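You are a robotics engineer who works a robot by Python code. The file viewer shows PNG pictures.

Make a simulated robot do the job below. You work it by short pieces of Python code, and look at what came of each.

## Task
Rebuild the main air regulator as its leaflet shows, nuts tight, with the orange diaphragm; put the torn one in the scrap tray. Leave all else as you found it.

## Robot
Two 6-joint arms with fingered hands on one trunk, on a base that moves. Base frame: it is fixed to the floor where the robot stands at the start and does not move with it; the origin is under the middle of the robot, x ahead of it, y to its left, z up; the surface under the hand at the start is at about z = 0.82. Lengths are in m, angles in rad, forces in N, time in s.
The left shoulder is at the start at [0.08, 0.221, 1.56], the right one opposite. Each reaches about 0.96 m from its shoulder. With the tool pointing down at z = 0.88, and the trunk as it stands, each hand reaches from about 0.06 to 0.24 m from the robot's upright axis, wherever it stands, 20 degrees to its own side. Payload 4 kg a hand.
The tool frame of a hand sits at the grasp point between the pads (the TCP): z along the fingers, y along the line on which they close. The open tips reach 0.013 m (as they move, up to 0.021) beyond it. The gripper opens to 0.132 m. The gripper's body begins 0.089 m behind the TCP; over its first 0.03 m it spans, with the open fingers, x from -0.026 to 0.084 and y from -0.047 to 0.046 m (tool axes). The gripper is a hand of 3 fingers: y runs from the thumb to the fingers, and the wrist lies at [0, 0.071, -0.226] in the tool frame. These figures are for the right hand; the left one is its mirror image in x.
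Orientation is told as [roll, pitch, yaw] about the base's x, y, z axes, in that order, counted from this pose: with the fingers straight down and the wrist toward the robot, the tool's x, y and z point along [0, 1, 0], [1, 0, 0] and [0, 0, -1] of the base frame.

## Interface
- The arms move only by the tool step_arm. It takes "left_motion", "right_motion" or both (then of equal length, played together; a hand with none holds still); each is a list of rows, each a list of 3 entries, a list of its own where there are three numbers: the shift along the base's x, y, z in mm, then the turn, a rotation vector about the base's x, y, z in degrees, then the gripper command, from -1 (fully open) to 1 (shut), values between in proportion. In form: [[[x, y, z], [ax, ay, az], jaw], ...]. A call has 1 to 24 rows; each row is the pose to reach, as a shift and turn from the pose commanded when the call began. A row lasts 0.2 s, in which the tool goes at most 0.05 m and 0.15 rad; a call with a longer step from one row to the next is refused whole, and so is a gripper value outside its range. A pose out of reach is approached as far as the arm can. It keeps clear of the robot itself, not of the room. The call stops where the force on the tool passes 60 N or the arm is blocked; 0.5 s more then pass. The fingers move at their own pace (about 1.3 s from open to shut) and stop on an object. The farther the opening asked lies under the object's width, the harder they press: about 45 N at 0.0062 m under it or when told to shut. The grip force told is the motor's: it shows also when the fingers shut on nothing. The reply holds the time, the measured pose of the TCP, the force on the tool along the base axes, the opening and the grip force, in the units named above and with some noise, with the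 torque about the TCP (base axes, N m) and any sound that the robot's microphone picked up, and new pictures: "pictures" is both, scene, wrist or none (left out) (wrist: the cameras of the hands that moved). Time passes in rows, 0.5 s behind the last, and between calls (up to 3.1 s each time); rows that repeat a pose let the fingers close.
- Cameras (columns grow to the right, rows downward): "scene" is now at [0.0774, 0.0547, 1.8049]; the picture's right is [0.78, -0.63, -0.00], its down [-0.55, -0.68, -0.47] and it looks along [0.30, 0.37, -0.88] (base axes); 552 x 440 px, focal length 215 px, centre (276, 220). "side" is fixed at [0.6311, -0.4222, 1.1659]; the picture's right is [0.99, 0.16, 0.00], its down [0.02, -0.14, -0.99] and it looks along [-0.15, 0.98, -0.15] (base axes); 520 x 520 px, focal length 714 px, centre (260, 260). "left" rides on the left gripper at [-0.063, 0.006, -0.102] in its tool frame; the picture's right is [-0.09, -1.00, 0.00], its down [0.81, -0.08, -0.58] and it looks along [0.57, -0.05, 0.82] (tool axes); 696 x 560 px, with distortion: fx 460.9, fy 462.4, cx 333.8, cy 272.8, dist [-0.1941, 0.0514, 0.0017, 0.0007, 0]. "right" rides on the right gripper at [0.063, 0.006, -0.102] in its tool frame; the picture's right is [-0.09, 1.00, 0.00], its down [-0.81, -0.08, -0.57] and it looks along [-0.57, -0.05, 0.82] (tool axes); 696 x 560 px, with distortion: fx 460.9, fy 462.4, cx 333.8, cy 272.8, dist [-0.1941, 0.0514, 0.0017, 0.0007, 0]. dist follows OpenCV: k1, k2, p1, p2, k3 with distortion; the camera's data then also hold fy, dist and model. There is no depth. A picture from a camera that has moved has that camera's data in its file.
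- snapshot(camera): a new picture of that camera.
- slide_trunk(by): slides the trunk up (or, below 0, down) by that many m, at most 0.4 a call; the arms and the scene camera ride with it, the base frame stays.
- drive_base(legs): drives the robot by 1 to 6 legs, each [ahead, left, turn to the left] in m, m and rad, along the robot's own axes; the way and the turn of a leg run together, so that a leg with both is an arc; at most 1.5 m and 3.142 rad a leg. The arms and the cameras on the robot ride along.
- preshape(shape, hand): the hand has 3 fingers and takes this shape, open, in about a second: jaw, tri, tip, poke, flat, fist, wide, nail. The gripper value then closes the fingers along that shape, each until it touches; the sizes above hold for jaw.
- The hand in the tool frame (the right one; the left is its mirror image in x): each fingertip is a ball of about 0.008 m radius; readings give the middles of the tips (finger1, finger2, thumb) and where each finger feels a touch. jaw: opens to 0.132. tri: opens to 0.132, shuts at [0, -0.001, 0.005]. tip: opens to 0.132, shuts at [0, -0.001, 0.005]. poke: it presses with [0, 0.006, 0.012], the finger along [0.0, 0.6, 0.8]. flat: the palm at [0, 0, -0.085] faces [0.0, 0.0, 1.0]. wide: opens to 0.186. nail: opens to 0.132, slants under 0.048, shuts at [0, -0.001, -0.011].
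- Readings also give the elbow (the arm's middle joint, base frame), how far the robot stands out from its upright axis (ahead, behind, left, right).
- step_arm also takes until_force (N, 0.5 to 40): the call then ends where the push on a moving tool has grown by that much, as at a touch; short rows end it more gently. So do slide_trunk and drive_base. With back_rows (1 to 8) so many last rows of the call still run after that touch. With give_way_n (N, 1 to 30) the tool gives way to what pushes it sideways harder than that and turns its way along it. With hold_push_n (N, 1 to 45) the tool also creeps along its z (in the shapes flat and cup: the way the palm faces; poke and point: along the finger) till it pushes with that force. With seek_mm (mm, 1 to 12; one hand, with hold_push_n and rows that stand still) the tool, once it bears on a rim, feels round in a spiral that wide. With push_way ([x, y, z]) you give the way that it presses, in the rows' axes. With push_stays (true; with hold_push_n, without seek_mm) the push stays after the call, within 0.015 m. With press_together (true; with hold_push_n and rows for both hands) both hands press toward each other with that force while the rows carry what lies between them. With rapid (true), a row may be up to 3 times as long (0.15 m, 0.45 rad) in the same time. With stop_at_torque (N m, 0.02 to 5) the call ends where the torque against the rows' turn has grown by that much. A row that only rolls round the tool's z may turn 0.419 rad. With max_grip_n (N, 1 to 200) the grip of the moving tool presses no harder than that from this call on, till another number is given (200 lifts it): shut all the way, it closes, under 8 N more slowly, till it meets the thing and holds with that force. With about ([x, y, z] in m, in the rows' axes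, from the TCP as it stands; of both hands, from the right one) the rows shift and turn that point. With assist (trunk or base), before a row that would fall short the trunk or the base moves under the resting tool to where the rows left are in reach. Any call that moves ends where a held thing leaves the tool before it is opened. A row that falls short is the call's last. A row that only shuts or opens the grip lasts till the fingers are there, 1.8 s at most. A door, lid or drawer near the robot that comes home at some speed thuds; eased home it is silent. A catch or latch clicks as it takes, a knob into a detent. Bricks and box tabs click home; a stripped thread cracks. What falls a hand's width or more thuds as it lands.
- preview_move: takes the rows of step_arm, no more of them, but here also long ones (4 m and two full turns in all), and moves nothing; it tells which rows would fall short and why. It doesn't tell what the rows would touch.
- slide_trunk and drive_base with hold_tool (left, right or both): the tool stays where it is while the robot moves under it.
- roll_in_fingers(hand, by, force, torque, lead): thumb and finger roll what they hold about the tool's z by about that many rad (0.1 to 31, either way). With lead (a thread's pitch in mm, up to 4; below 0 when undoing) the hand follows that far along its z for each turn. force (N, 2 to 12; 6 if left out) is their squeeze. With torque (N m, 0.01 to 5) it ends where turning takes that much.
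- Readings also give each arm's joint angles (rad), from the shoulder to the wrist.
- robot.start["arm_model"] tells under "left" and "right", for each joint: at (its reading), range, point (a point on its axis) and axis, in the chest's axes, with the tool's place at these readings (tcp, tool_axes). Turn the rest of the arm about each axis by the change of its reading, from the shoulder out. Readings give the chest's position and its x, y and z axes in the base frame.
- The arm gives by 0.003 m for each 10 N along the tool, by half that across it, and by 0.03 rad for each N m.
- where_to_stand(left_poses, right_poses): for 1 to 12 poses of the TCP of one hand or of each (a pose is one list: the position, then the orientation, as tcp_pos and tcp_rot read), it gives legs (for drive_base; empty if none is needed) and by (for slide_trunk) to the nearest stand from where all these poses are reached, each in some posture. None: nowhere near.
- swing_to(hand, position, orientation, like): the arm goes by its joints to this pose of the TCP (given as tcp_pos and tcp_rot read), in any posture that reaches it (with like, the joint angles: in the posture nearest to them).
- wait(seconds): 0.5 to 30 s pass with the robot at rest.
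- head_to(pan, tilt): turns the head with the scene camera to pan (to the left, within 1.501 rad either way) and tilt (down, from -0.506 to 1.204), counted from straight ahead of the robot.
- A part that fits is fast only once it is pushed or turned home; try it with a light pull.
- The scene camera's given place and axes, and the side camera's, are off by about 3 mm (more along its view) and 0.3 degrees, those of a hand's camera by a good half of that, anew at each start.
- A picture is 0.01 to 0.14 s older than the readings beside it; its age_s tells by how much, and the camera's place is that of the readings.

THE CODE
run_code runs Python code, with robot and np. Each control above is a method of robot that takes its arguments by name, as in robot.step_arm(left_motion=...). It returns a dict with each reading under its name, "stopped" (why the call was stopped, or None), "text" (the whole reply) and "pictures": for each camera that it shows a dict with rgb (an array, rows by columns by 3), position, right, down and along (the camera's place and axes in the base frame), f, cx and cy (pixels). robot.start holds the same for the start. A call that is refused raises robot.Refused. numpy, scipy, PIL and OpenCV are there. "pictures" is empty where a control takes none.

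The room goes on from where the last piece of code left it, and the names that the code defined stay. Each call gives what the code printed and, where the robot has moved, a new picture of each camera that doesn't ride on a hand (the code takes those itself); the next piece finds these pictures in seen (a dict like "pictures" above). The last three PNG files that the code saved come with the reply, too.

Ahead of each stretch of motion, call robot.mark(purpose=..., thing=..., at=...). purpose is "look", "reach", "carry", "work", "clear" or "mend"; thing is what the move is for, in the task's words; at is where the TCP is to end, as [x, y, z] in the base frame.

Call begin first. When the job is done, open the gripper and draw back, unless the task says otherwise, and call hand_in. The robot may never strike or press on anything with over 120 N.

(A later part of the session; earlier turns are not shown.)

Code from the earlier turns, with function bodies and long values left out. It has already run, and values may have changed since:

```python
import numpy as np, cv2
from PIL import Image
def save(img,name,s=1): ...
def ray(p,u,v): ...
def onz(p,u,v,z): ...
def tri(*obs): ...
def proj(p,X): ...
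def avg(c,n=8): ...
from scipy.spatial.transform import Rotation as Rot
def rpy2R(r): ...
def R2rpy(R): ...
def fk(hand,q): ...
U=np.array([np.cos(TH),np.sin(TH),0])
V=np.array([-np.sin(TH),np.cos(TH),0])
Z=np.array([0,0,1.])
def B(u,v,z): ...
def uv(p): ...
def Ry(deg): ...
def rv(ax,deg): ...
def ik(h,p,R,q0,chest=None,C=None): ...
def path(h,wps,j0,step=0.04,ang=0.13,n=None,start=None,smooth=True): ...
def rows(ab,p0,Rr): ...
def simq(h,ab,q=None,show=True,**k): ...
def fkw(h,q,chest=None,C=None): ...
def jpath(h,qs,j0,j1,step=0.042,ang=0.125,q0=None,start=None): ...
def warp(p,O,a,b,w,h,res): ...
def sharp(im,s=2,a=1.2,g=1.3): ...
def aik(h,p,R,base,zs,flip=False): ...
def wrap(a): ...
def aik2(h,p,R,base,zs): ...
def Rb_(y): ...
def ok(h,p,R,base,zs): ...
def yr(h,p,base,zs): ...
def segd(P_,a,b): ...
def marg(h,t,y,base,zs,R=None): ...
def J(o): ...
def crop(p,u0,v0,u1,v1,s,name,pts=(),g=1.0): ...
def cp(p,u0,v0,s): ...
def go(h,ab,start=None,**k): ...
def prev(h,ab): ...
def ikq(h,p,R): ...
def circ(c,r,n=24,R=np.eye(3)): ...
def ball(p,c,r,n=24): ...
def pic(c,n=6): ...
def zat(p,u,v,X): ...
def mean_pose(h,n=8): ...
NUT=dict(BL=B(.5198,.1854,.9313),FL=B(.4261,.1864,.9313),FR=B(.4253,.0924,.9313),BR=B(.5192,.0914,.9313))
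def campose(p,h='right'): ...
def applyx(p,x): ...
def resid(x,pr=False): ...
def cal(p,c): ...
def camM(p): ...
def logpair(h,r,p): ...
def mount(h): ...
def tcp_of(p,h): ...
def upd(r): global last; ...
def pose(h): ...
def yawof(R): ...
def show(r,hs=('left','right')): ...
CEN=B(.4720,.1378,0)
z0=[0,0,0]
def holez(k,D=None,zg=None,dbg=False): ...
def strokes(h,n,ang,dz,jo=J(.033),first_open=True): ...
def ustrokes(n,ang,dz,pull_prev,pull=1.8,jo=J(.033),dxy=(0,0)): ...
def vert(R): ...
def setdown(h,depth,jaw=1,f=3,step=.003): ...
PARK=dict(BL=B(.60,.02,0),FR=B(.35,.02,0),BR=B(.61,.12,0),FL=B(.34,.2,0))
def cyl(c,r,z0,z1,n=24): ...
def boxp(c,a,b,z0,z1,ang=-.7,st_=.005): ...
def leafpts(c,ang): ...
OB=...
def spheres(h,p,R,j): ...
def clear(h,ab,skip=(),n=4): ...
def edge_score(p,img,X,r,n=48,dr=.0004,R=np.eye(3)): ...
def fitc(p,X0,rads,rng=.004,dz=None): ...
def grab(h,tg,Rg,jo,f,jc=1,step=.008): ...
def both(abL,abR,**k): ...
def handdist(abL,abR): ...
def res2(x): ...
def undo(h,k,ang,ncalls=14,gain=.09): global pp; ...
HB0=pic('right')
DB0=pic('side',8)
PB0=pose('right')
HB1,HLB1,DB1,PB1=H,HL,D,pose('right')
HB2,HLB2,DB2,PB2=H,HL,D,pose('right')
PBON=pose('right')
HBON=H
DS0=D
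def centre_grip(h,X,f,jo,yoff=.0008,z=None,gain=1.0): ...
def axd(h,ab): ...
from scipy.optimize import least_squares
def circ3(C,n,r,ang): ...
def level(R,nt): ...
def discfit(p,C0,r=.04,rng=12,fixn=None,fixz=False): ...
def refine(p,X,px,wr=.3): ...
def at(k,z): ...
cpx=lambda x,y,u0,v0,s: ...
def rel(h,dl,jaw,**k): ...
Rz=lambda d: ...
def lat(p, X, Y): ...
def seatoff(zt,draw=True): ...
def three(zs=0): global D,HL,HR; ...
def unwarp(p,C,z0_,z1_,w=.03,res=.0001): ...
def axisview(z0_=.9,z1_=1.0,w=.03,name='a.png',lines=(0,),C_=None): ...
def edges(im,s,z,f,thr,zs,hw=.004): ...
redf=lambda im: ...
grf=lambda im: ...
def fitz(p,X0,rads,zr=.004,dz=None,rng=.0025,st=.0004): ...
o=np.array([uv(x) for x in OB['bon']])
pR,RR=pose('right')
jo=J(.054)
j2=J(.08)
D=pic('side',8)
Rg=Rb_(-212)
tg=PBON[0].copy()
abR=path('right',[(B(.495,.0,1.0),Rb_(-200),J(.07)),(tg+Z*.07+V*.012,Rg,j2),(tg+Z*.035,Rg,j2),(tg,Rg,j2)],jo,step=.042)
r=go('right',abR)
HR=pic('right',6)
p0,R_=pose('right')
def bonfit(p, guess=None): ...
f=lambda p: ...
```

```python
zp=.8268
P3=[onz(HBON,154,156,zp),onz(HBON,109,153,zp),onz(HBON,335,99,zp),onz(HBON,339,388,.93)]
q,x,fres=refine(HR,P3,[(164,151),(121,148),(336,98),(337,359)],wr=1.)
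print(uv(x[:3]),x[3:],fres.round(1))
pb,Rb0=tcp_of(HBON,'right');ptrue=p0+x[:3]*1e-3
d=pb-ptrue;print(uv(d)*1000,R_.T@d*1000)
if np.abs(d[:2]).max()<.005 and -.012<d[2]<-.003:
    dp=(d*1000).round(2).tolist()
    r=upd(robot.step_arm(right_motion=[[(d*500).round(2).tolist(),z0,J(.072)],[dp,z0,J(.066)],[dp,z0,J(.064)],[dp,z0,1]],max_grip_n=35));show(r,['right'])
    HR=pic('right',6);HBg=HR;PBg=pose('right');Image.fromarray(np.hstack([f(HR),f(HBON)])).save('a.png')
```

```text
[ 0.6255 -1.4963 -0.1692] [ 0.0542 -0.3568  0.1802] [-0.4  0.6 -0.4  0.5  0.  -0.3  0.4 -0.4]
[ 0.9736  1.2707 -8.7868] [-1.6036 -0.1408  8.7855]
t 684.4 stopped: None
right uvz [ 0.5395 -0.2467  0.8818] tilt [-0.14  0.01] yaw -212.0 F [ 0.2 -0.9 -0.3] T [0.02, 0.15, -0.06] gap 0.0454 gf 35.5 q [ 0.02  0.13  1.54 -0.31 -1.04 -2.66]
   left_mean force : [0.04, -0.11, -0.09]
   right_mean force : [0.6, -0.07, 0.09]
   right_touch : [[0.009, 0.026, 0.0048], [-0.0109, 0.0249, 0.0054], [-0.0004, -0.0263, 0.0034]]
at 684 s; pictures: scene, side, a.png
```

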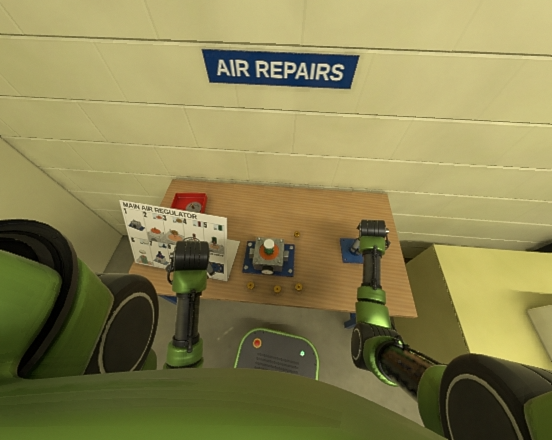

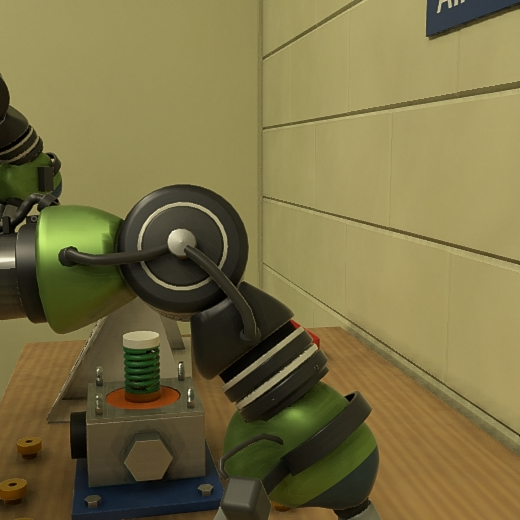

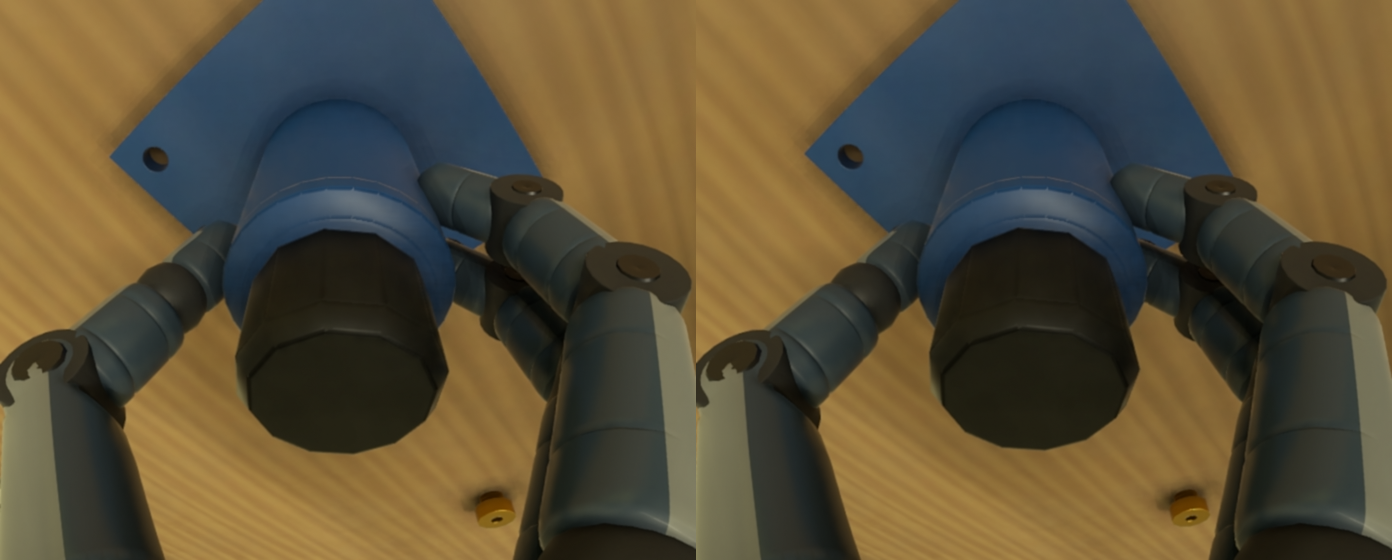

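```python
p0,R_=pose('right');OB.pop('bon');Rg=PB2[1]
tg=B(.4722,.1371,1.048)
ab=path('right',[(p0+Z*.045,R_,1),(B(.505,-.06,1.045),Rg,1),(tg+Z*.014-V*.04,Rg,1),(tg,Rg,1)],1,step=.032)
ab=[(p0+Z*.005,R_,1)]+ab
print(len(ab),clear('right',ab,skip=('new',)));assert prev('right',ab)
for p,R,j in ab: print(uv(p),end=' ')
robot.mark(purpose='carry',thing='bonnet',at=PB0[0].tolist())
r=go('right',ab);show(r,['right'])
HR=pic('right',6);HL=pic('left',6);D=pic('side',8)
Image.fromarray(np.hstack([crop(p,70,220,230,430,5,None) for p in (D,DB2)])).save('a.png')
Image.fromarray(np.hstack([crop(HL,130,330,390,560,3,None),cv2.resize(f(HR),(858,690))])).save('b.png')
```

```text
18 [(0.061, 'stack', 'tip', 17), (0.116, 'studs', 'tip', 17), (0.118, 'leaf', 'box', 17), (0.129, 'body', 'tip', 17)]
18 every row is in reach
[ 0.5395 -0.2467  0.8868] [ 0.5395 -0.2467  0.8979] [ 0.5395 -0.2467  0.9263] [ 0.5385 -0.2411  0.9479] [ 0.5357 -0.2254  0.9685] [ 0.5314 -0.2018  0.9877] [ 0.5262 -0.1728  1.005 ] [ 0.5203 -0.1407  1.02  ] [ 0.5142 -0.108   1.0323] [ 0.5083 -0.0769  1.0413] [ 0.5027 -0.0492  1.047 ] [ 0.4961 -0.0212  1.0517] [0.4887 0.0079 1.0557] [0.4817 0.0373 1.059 ] [0.4759 0.0667 1.0612] [0.4723 0.0953 1.062 ] [0.4717 0.1232 1.0546] [0.4722 0.1371 1.048 ] t 689.2 stopped: None
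right uvz [0.4723 0.1344 1.0471] tilt [0.15 0.15] yaw -211.5 F [ 0.6 -0.1 -4.8] T [-0.01, -0.01, 0.03] gap 0.0451 gf 35.2 q [-0.85  0.34  1.74 -0.68 -1.78 -2.12]
   right_touch : [[0.0099, 0.0245, 0.005], [-0.0101, 0.0265, 0.005], [-0.0006, -0.0263, 0.003]]
at 689 s; pictures: scene, side, a.png, b.png
```

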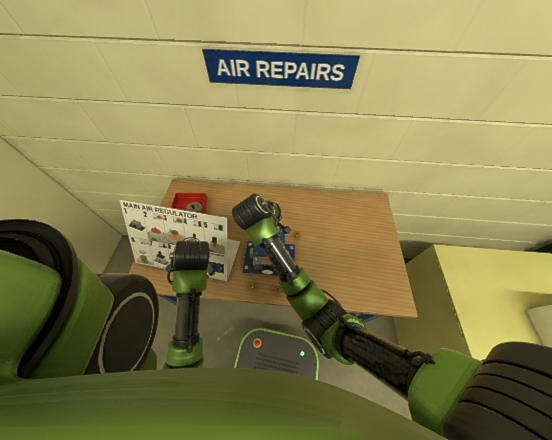

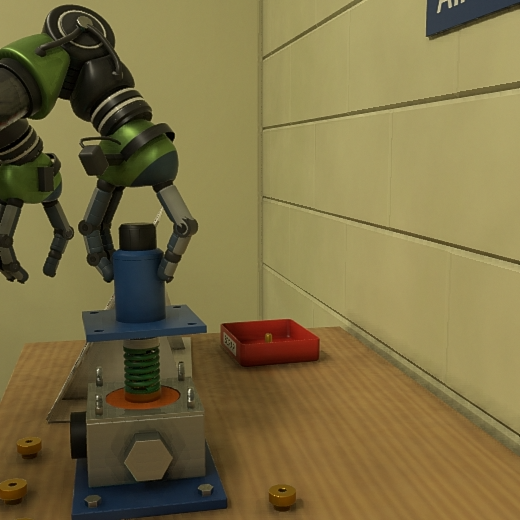

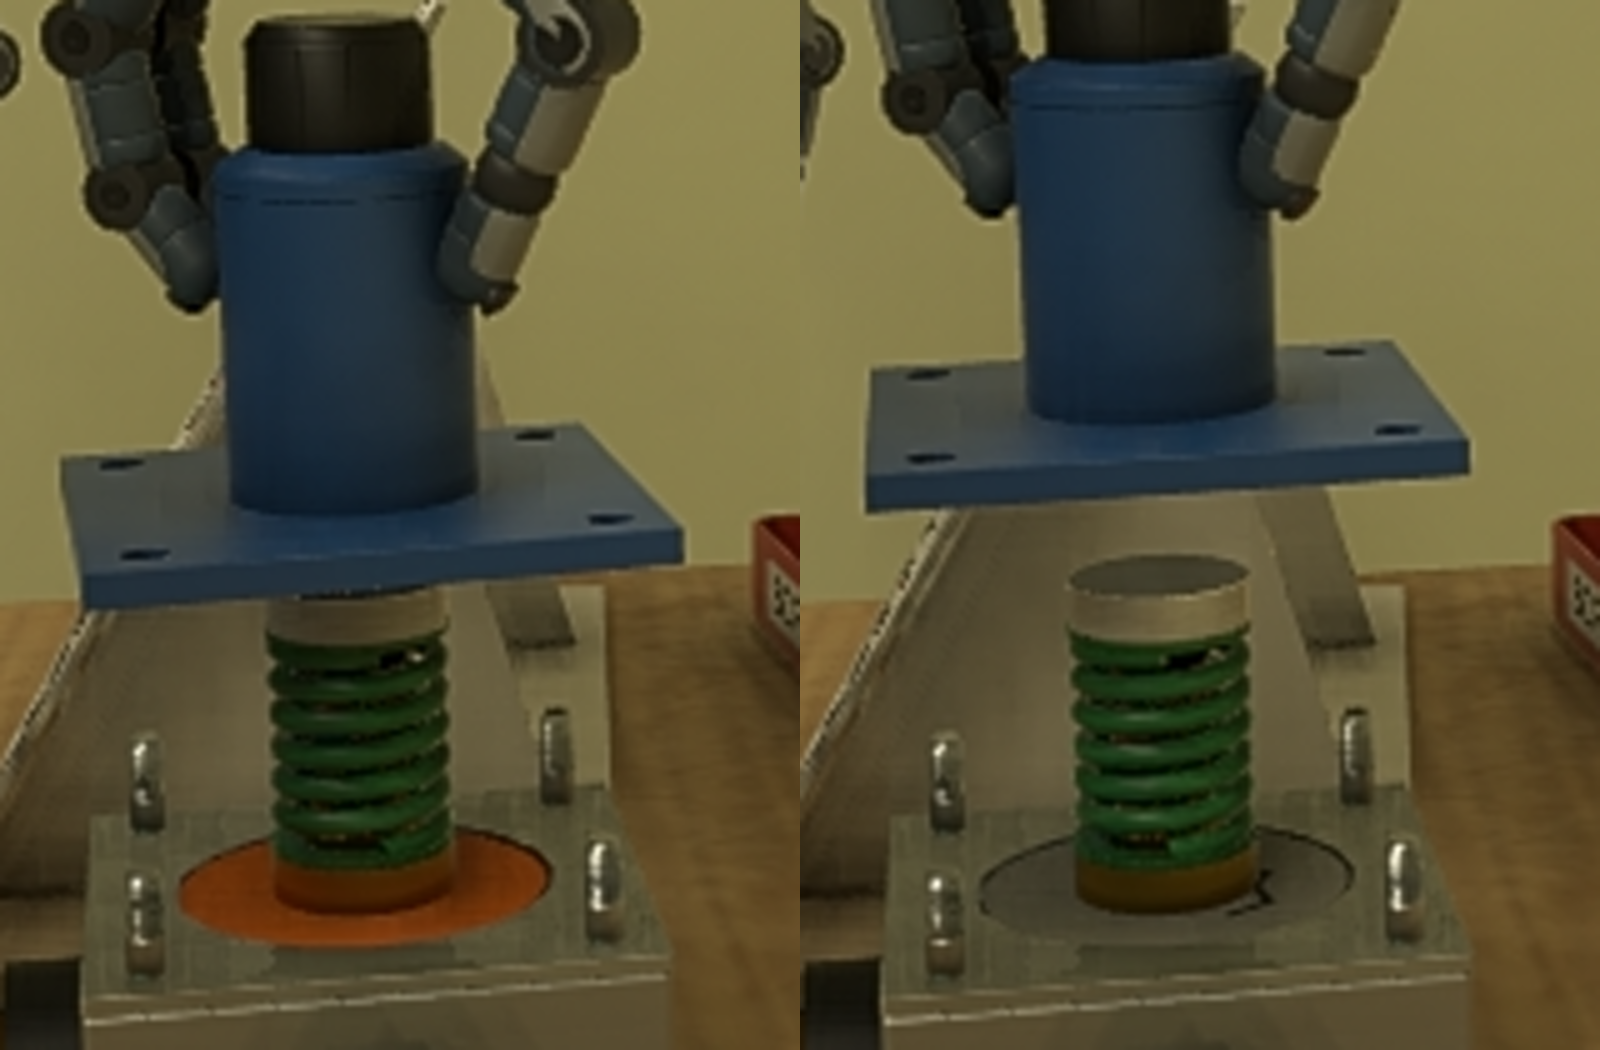

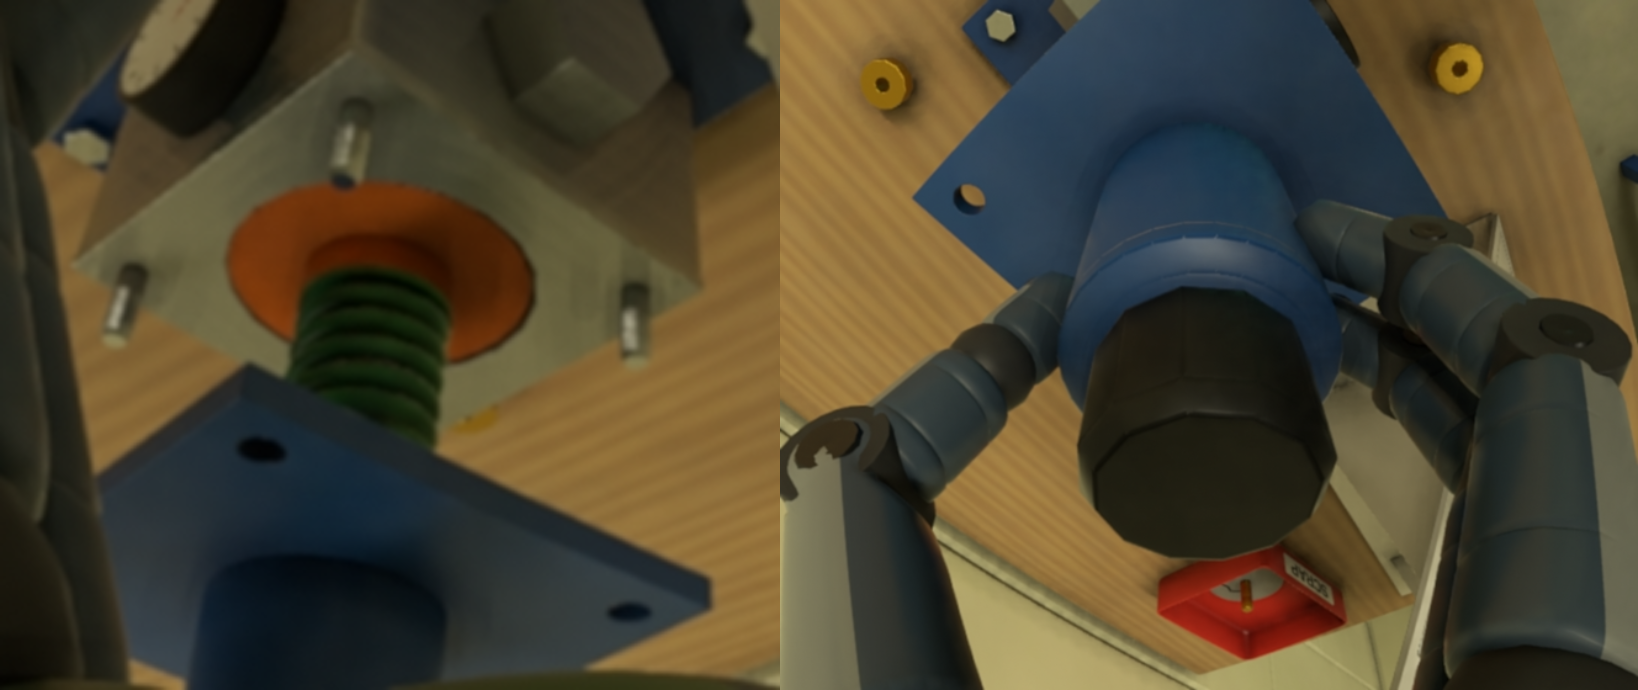

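```python
NC=np.mean([at(k,0) for k in NUT],0);print(uv(NC))
HO={k:at(k,0)-NC for k in NUT};TH_=.007
def blob(p,px,rad=5,ch=2):
    g=p['rgb'][...,ch].astype(float);x,y=px
    for _ in range(3):
        yy,xx=np.mgrid[int(y)-rad:int(y)+rad+2,int(x)-rad-2:int(x)+rad+4];w=g[yy,xx];bg=np.percentile(w,70);w=np.clip(bg-w-.25*(bg-w.min()),0,None)
        x,y=(w*xx).sum()/w.sum(),(w*yy).sum()/w.sum()
    return (x,y)
def bonpose(obs,z0_):
    def mod(x): return NC+B(x[0]*1e-3,x[1]*1e-3,z0_+x[2]*1e-3),Rot.from_rotvec(np.radians(B(x[3],x[4],x[5]))).as_matrix()
    def res(x):
        C,R=mod(x);return np.concatenate([w*(proj(p,C+R@m)[0]-np.array(px)) for p,m,px,w in obs])
    o=least_squares(res,np.zeros(6));print('du dv z',o.x[:2].round(2),round(z0_+o.x[2]*1e-3,4),'rot u v z',o.x[3:].round(2),'res',o.fun.round(1));return o.x
s5=lambda x,y:cpx(x,y,70,220,5);l3=lambda x,y:cpx(x,y,130,330,3)
CK=.06/.047
def sideobs(p,holes,tops,bots):
    return [(p,HO[k]+Z*TH_,blob(p,v,2),1) for k,v in holes.items()]+[(p,HO[k]*CK+Z*TH_,v,.4) for k,v in tops.items()]+[(p,HO[k]*CK,v,.4) for k,v in bots.items()]
obS=sideobs(D,dict(FL=s5(121,465),BL=s5(534,435),FR=s5(143,555),BR=s5(609,519)),dict(FL=s5(61,459),BL=s5(578,423),FR=s5(84,576),BR=s5(682,530)),dict(FR=s5(85,610),BR=s5(683,562)))
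bonpose(obS,.985)
print('ref DB2');bonpose(sideobs(DB2,dict(FL=s5(125,374),BL=s5(543,352),FR=s5(130,458),BR=s5(597,430)),dict(FL=s5(71,369),BL=s5(591,341),FR=s5(66,478),BR=s5(668,437)),dict(FR=s5(66,513),BR=s5(669,471))),1.0)
HLq,x,fr=refine(HL,[at('FL',.926),at('FR',.926),at('BL',.926),at('FL',.905),at('FR',.905),at('BL',.905)],[l3(345,181),l3(114,341),l3(635,361),l3(355,108),l3(133,272),l3(634,290)],wr=.6);print(uv(x[:3]),x[3:],fr.round(1))
obL=[(HLq,HO['FL']+Z*TH_,blob(HL,l3(261,449),7),1),(HLq,HO['BL']+Z*TH_,blob(HL,l3(629,611),6),1),(HLq,HO['FL']*CK+Z*TH_,l3(242,400),.4),(HLq,HO['FL']*CK,l3(248,363),.4),(HLq,HO['BL']*CK+Z*TH_,l3(711,609),.4),(HLq,HO['BL']*CK,l3(711,578),.4)]
xb=bonpose(obS+obL,.985)
```

```text
[0.472  0.1377 0.    ]
du dv z [-0.72 -3.54] 0.9861 rot u v z [-1.06 -0.61  3.37] res [-0.2  0.1  0.1  0.   0.6  0.1 -0.2  0.1 -0.3 -0.2  0.3 -0.1 -0.4 -0.1
 -0.1 -0.2 -0.4 -0.  -0.1 -0. ]
ref DB2
du dv z [-0.51  0.09] 1.0051 rot u v z [-0.69 -0.67  0.75] res [-0.1  0.1  0.1 -0.1  0.4  0.1 -0.1 -0.  -0.2 -0.1  0.1 -0.1 -0.3 -0.2
 -0.1  0.1 -0.2 -0.2 -0.1  0.1]
[-0.532  -0.1219 -1.5497] [ 0.053  -0.0917  0.217 ] [-0.9 -0.5 -0.  -0.4  0.2 -0.3  0.3  0.4  0.4  0.5  0.3  0.4]
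du dv z [-0.7  -2.64] 0.9858 rot u v z [-1.15 -0.57  3.29] res [-0.1  0.2  0.1  0.3  0.6  0.  -0.3  0.2 -0.2 -0.1  0.3 -0.  -0.4 -0.1
 -0.2 -0.1 -0.4 -0.  -0.2 -0.  -0.   0.4  0.2  0.  -0.3 -0.7 -0.1 -0.1
  0.3  0.1  0.1  0.2]
at 689 s; pictures: none, as the robot has not moved
```

```python
def bonmove(x,zc,dzs,fr=None,gain=1.,**k):
    p0,R_=pose('right');C=NC+B(x[0]*1e-3,x[1]*1e-3,zc);rw=[]
    for i,dz in enumerate(dzs):
        a=min(1,(i+1)/(fr or 1))*gain;rvv=-a*B(*x[3:6]);Rr=Rot.from_rotvec(np.radians(rvv)).as_matrix()
        pn=C-a*B(x[0]*1e-3,x[1]*1e-3,0)+Rr@(p0-C)-Z*dz
        rw.append([((pn-p0)*1000).round(2).tolist(),rvv.round(3).tolist(),1])
    return upd(robot.step_arm(right_motion=rw,**k))
x_=xb.copy();x_[1]=-2.7;x_[3]=-1.05;x_[4]=-.55;x_[5]=3.15
r=bonmove(x_,.9858,[.002,.005,.008,.012,.017,.022,.027,.032,.037,.042,.047,.051,.054],fr=2,until_force=5);show(r,['right'])
HR=pic('right',6);HL=pic('left',6);D=pic('side',8)
crop(D,70,335,230,430,10,'a.png');crop(HL,130,350,390,530,6,'b.png');
```

```text
t 692.3 stopped: None
right uvz [0.4717 0.1377 0.9938] tilt [-0.27  1.19] yaw -214.9 F [ 0.   0.1 -5. ] T [-0.03, 0.0, 0.05] gap 0.0452 gf 34.8 q [-0.85  0.31  1.63 -0.66 -1.7  -1.97]
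   right_touch : [[0.0104, 0.0238, 0.0052], [-0.0109, 0.0258, 0.0048], [-0.0006, -0.0265, 0.0033]]
at 692 s; pictures: scene, side, a.png, b.png
```

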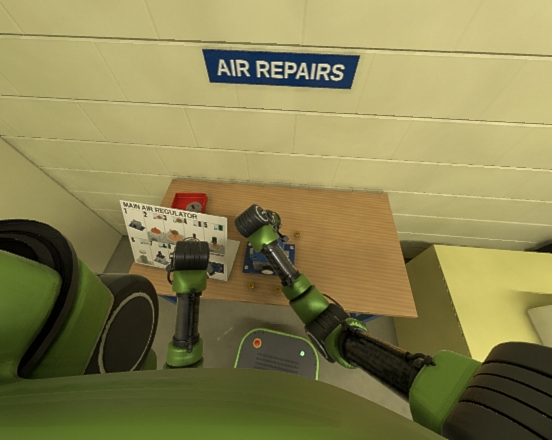

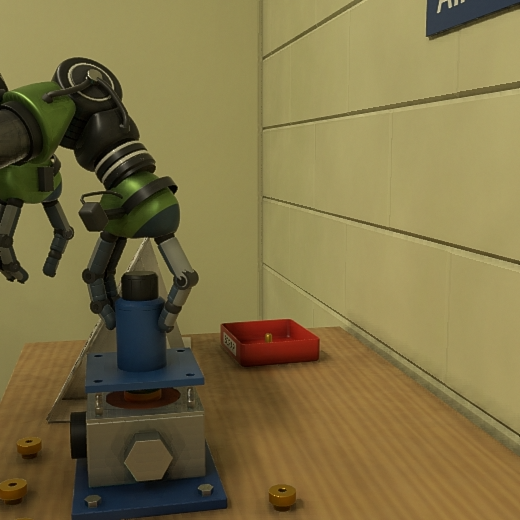

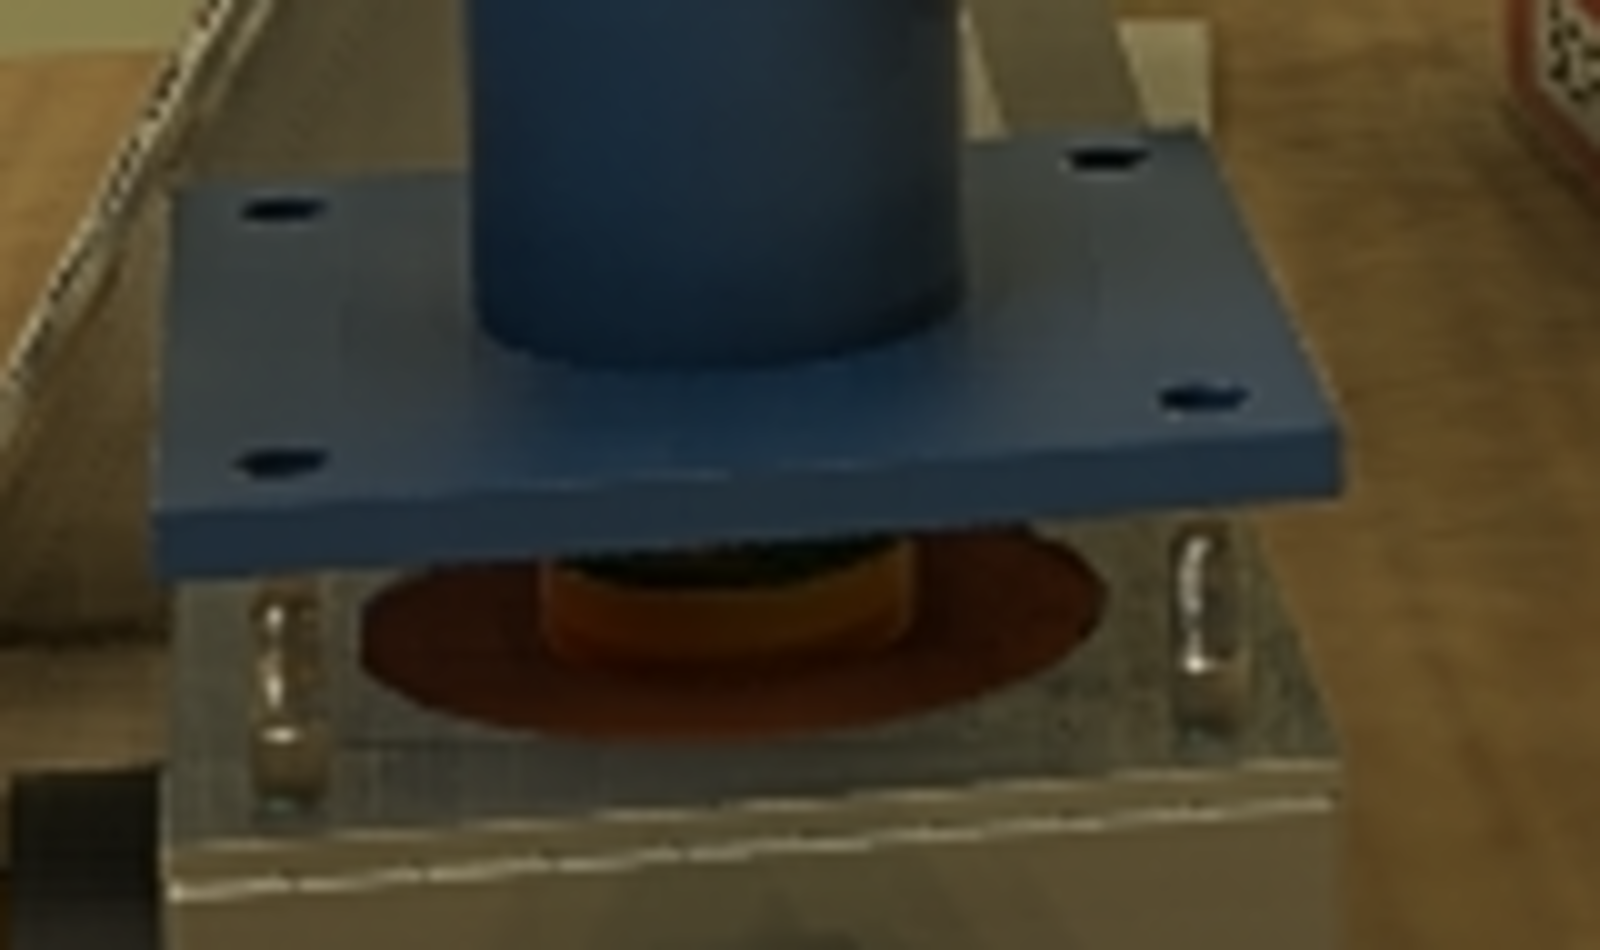

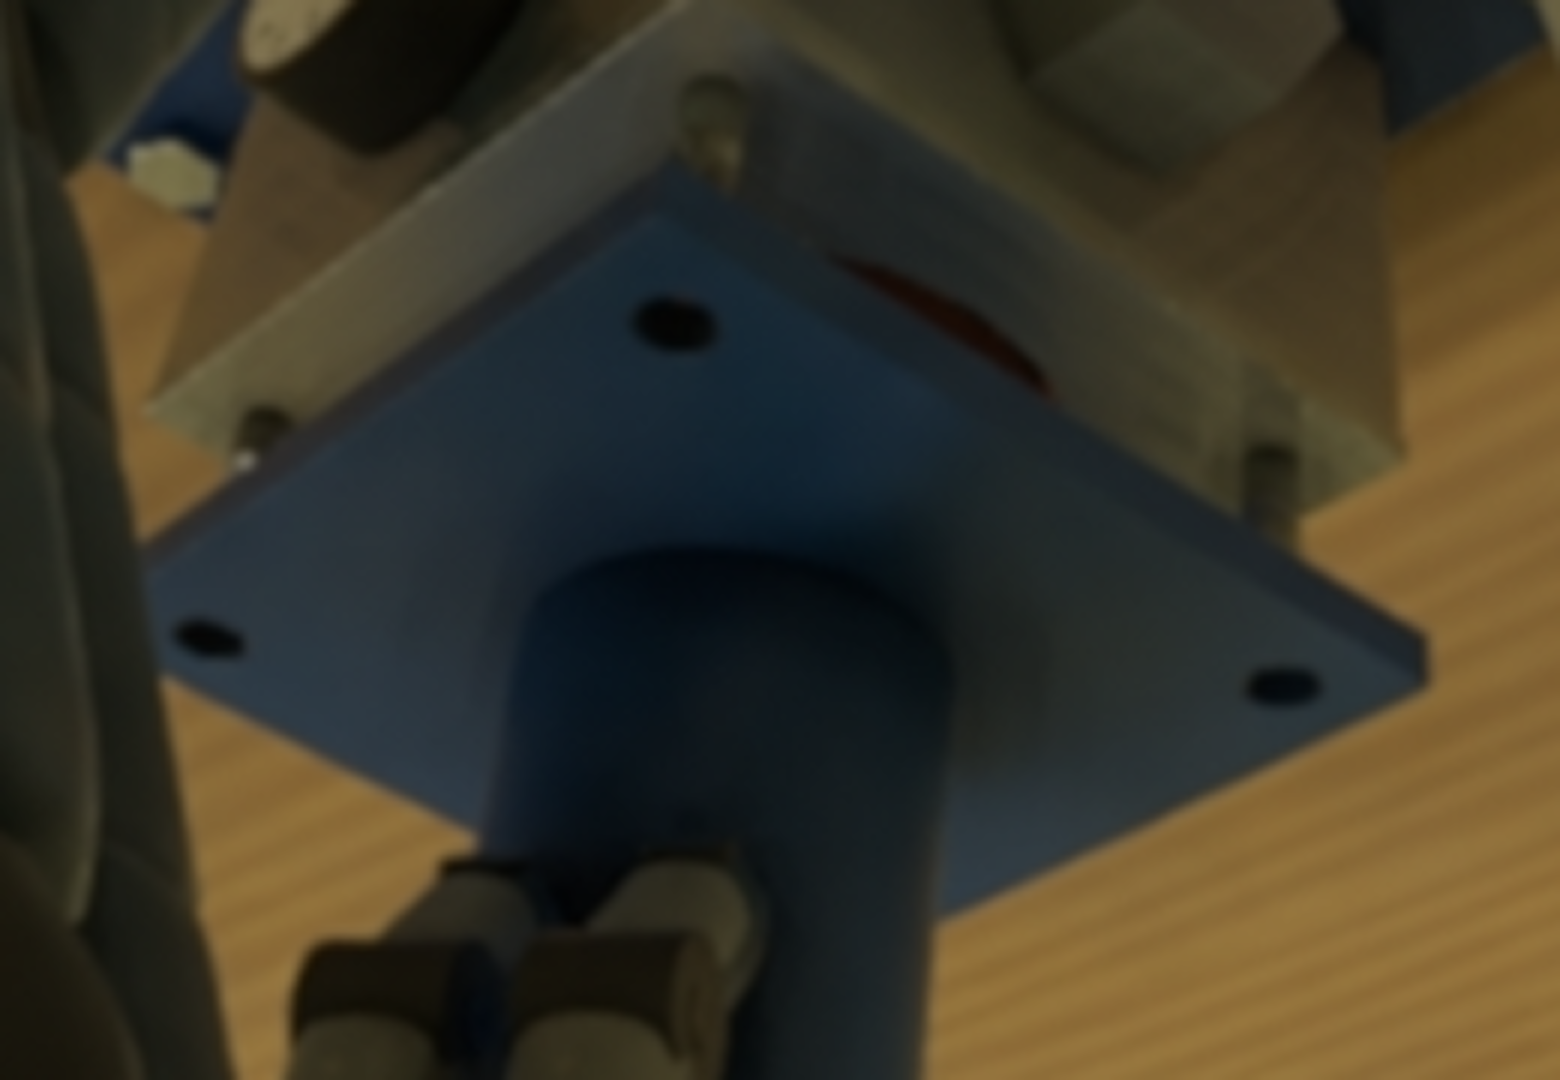

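```python
s10=lambda x,y:cpx(x,y,70,335,10);l6=lambda x,y:cpx(x,y,130,350,6)
obS=sideobs(D,dict(FL=s10(283,209),BL=s10(1106,158),FR=s10(282,462),BR=s10(1203,397)),dict(FL=s10(174,187),BL=s10(1200,125),FR=s10(155,516),BR=s10(1340,425)),dict(FR=s10(157,583),BR=s10(1342,492)))
obL=[(HLq,HO['FL']+Z*TH_,blob(HL,l6(675,324),7),1),(HLq,HO['BL']+Z*TH_,blob(HL,l6(1283,686),6),1),(HLq,HO['FR']+Z*TH_,l6(209,638),1),(HLq,HO['FL']*CK+Z*TH_,l6(658,215),.4),(HLq,HO['FL']*CK,l6(668,157),.4),(HLq,HO['BL']*CK+Z*TH_,l6(1428,686),.4),(HLq,HO['BL']*CK,l6(1428,637),.4)]
bonpose(obS,.932);bonpose(obL,.932);xb=bonpose(obS+obL,.932)
for k in NUT: print(k,((proj(D,at(k,.915))[0]-[70,335]+.5)*10-.5).round(0),((proj(HLq,at(k,.908))[0]-[130,350]+.5)*6-.5).round(0))
```

```text
du dv z [-0.44  0.84] 0.9328 rot u v z [ 0.05 -0.14  0.12] res [ 0.2 -0.  -0.2  0.   0.2  0.1  0.1 -0.1 -0.3 -0.   0.1 -0.1 -0.3 -0.1
 -0.1  0.1 -0.3 -0.1 -0.1  0. ]
du dv z [0.01 1.26] 0.9314 rot u v z [ 0.23 -0.08 -0.03] res [ 0.1  0.1 -0.1 -0.1 -0.  -0.  -0.1 -0.3 -0.1  0.1  0.2  0.1  0.   0. ]
du dv z [-0.47  2.14] 0.9323 rot u v z [ 0.13 -0.15  0.06] res [ 0.2  0.1 -0.3  0.2  0.2  0.3 -0.1  0.1 -0.3  0.   0.1 -0.  -0.4 -0.
 -0.2  0.2 -0.3 -0.  -0.2  0.1  0.1  0.   0.3  0.1 -0.2  0.4 -0.2 -0.4
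 -0.1  0.   0.4  0.2  0.3  0.1]
BL [1115.  367.] [1270.  482.]
FL [294. 420.] [708. 118.]
FR [293. 699.] [263. 446.]
BR [1206.  630.] [799. 737.]
at 692 s; pictures: none, as the robot has not moved
```

```python
r=bonmove(np.array([-.2,1.6,0,0,0,0]),.9323,[.001,.003,.005,.007,.009,.012,.016,.02,.023,.0255,.0275,.029,.0305],fr=1,until_force=6.5);show(r,['right'])
HR=pic('right',6);HL=pic('left',6);D=pic('side',8)
Image.fromarray(np.vstack([crop(p,70,350,230,430,8,None) for p in (D,DB0)])).save('a.png');crop(HL,130,350,390,530,5,'b.png');
```

```text
t 695.8 stopped: stopped in row 13 (right hand): the force on the tool changed by as much as was asked; the commanded pose now lies on the row's line, as far along as the tool got
right uvz [0.4727 0.135  0.9681] tilt [-0.3   1.21] yaw -214.8 F [-0.1 -0.2 -3.1] T [-0.01, 0.0, -0.03] gap 0.0455 gf 34.9 q [-0.85  0.29  1.57 -0.66 -1.64 -1.93]
   right_touch : [[0.0104, 0.024, 0.005], [-0.0113, 0.0262, 0.0054], [-0.0013, -0.0259, 0.0032]]
   stopped in row 13 (right hand) : the force on the tool changed by as much as was asked; the commanded pose now lies on the row's line, as far along as the tool got
at 696 s; pictures: scene, side, a.png, b.png
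```

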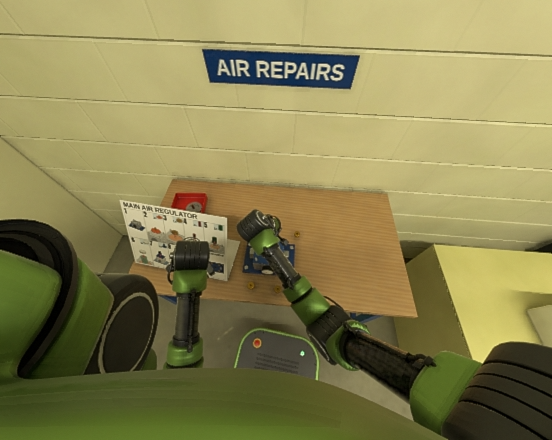

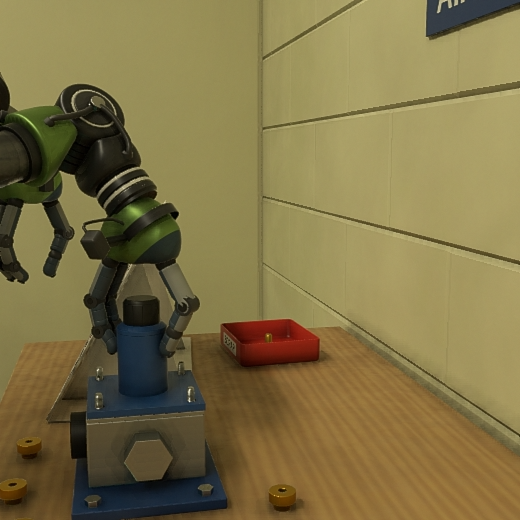

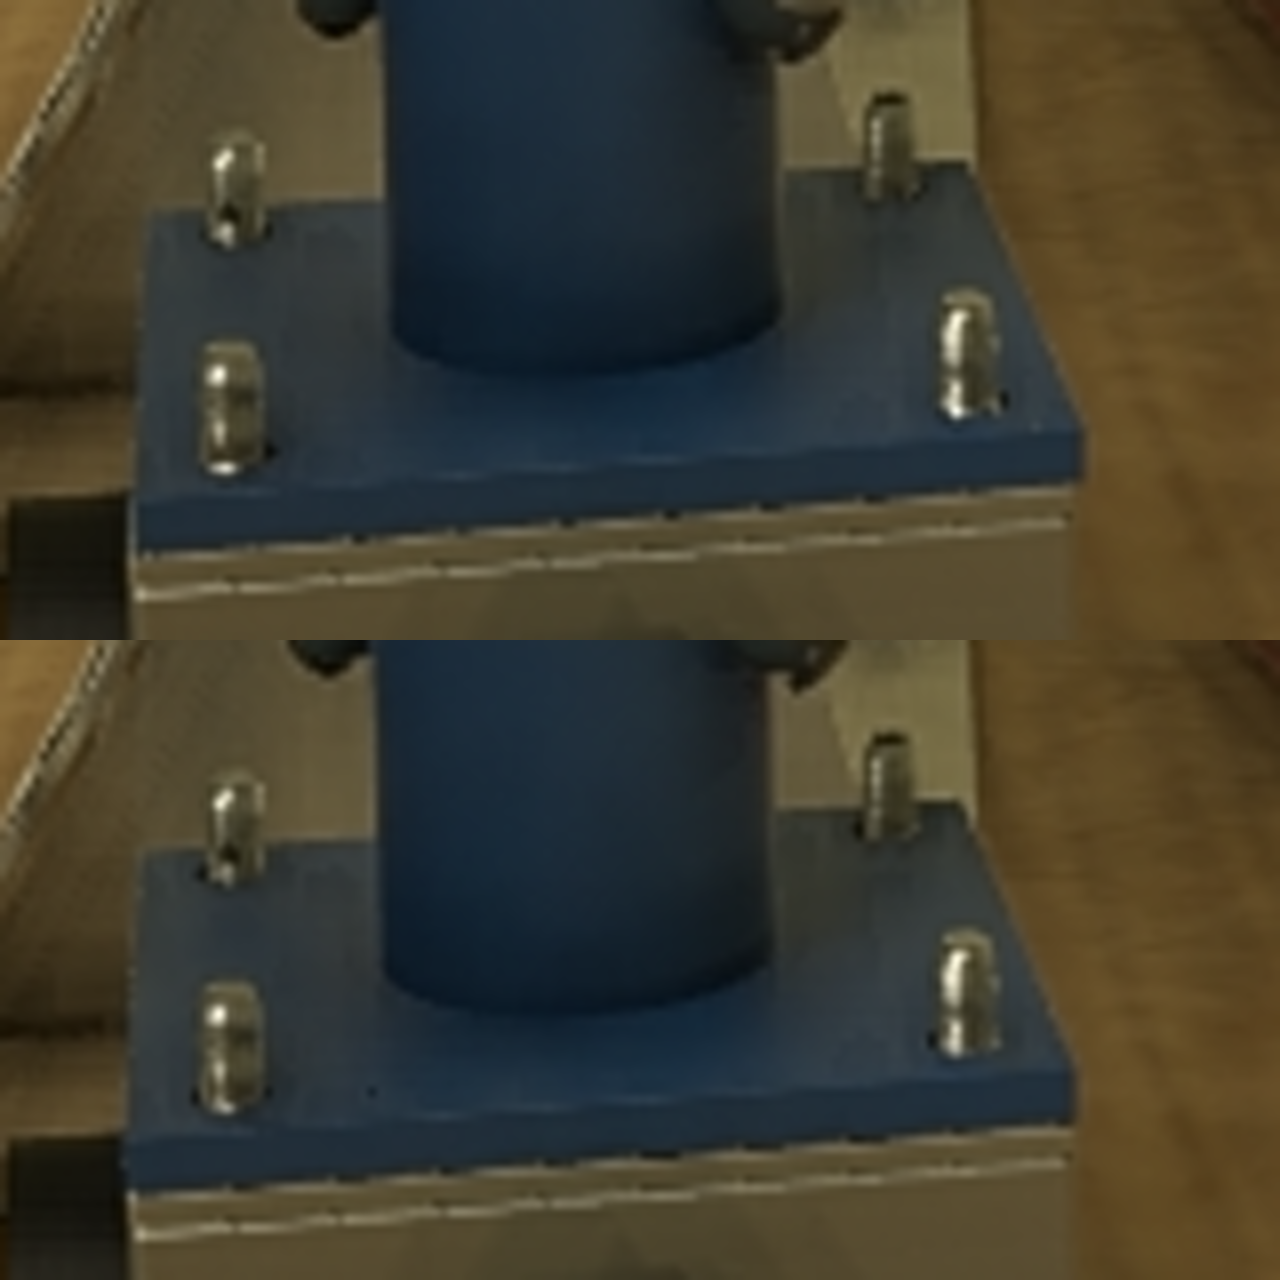

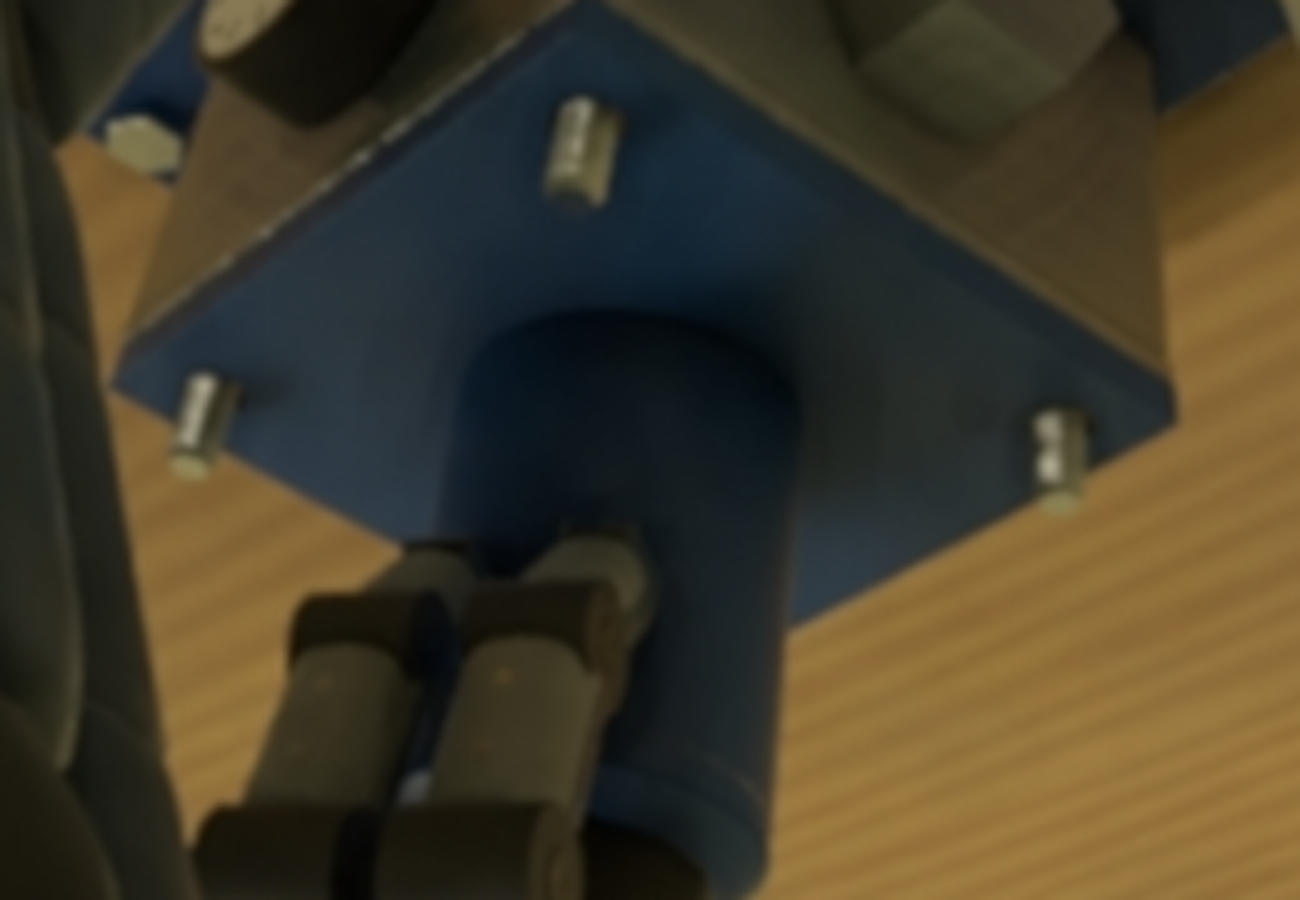

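```python
OB.pop('stack');OB.pop('new',None)
pl=np.array([NC+B(a,b,.912) for a in np.arange(-.06,.0601,.004) for b in np.arange(-.06,.0601,.004)])
OB['bonnet']=np.vstack([cyl(NC,.0268,.912,.988),cyl(NC,.0205,.988,1.015)]);OB['plate']=pl
print(OB.keys())
pR,RR=pose('right');j2=J(.075);jo=J(.042)
tg=PARK['BL'].copy();tg[2]=.862
ab1=[(pR,RR,j2)]+path('right',[(pR+RR[:,0]*.05+Z*.004,RR,j2)],j2,n=2)
ab2=path('right',[(B(.475,.02,.965),Rb_(-207),J(.06)),(tg+Z*.035-U*.012-V*.004,Rb_(-197),jo),(tg,Rb_(-195),jo)],j2,start=ab1[-1][:2],step=.04)
for ab in (ab1,ab2): print(len(ab),clear('right',ab))
prev('right',ab1+ab2)
for p,R,j in ab1+ab2: print(uv(p),end=' ')
```

```text
dict_keys(['leaf', 'body', 'nBL', 'nFR', 'nFL', 'nBR', 'studs', 'tray', 'torn', 'bonnet', 'plate'])
3 [(0.01, 'bonnet', 'tip', 0), (0.032, 'studs', 'tip', 0), (0.042, 'plate', 'tip', 0), (0.049, 'body', 'tip', 0)]
8 [(0.016, 'nBL', 'tip', 7), (0.028, 'bonnet', 'tip', 0), (0.029, 'body', 'k1', 7), (0.029, 'plate', 'k1', 7)]
11 every row is in reach
[0.4727 0.135  0.9681] [0.4584 0.1145 0.9698] [0.4441 0.094  0.9714] [0.4481 0.0721 0.971 ] [0.4598 0.0353 0.9683] [0.4812 0.0179 0.9636] [0.5135 0.0125 0.9516] [0.549  0.0117 0.9321] [0.5782 0.0138 0.9083] [0.5942 0.0171 0.8802] [0.5989 0.0192 0.862 ]
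at 696 s; pictures: scene, side
```

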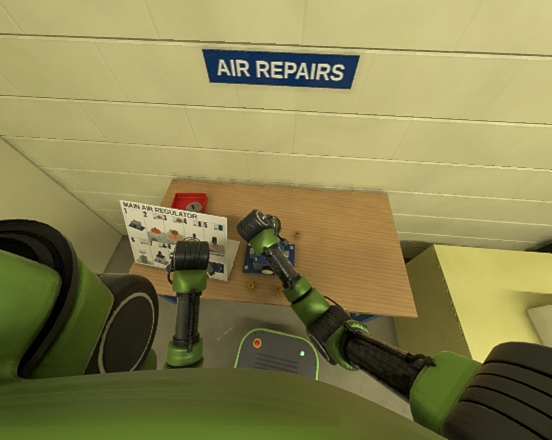

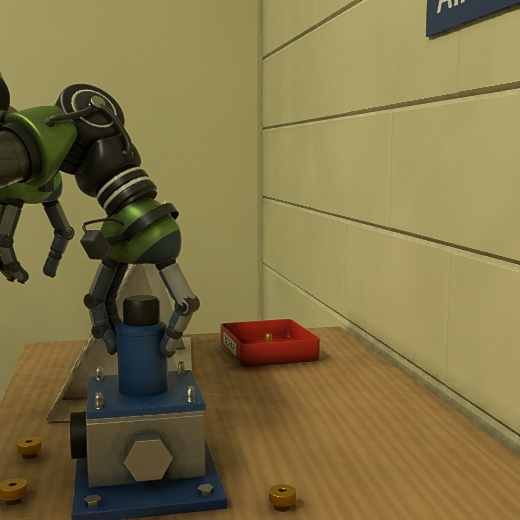

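```python
pR,RR=pose('right')
tg=PARK['FR'].copy();tg[2]=.862
ab1=[(pR,RR,j2)]+path('right',[(pR+RR[:,0]*.05+Z*.004,RR,j2)],j2,n=2)
ab2=path('right',[(B(.40,.04,.955),Rb_(-206),J(.06)),(tg+Z*.03+U*.006+V*.004,Rb_(-192),jo),(tg,Rb_(-190),jo)],j2,start=ab1[-1][:2],step=.04)
print(len(ab2),clear('right',ab2));assert prev('right',ab1+ab2)
robot.mark(purpose='clear',thing='bonnet',at=ab1[-1][0].tolist())
r=go('right',ab1);show(r,['right'])
robot.mark(purpose='reach',thing='nut (front right)',at=PARK['FR'].tolist())
ab2=path('right',[(B(.40,.04,.955),Rb_(-206),J(.06)),(tg+Z*.03+U*.006+V*.004,Rb_(-192),jo),(tg,Rb_(-190),jo)],j2,step=.04)
r=go('right',ab2);show(r,['right'])
HR=pic('right',6);D=pic('side',8);DBe=D
X,sc=fitz(HR,PARK['FR'],[.0135,.0043],rng=.005,zr=.003,st=.001);print(uv(X),sc)
crop(HR,180,60,520,340,3,'a.png',[circ(X,.0135,20),circ(X,.0043,10)]);crop(D,60,280,230,430,6,'b.png');
```

```text
7 [(0.016, 'nFR', 'tip', 6), (0.037, 'bonnet', 'tip', 0), (0.038, 'body', 'tip', 6), (0.041, 'studs', 'tip', 0)]
10 every row is in reach
t 697.8 stopped: None
right uvz [0.4456 0.0957 0.971 ] tilt [-0.23  1.33] yaw -214.9 F [-1.5 -0.7 -0.4] T [-0.02, 0.01, 0.0] gap 0.0747 gf 0.0 q [-0.82  0.17  1.75 -0.65 -1.66 -1.98]
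t 700.5 stopped: None
right uvz [0.3494 0.0015 0.8592] tilt [-0.1  -0.43] yaw -190.2 F [0.1 0.2 0. ] T [-0.02, 0.0, 0.02] gap 0.0417 gf 0.1 q [-0.75 -0.27  1.88 -0.54 -1.15 -2.23]
[0.3531 0.0046 0.8393] 11.086946358960274
at 700 s; pictures: scene, side, a.png, b.png
```

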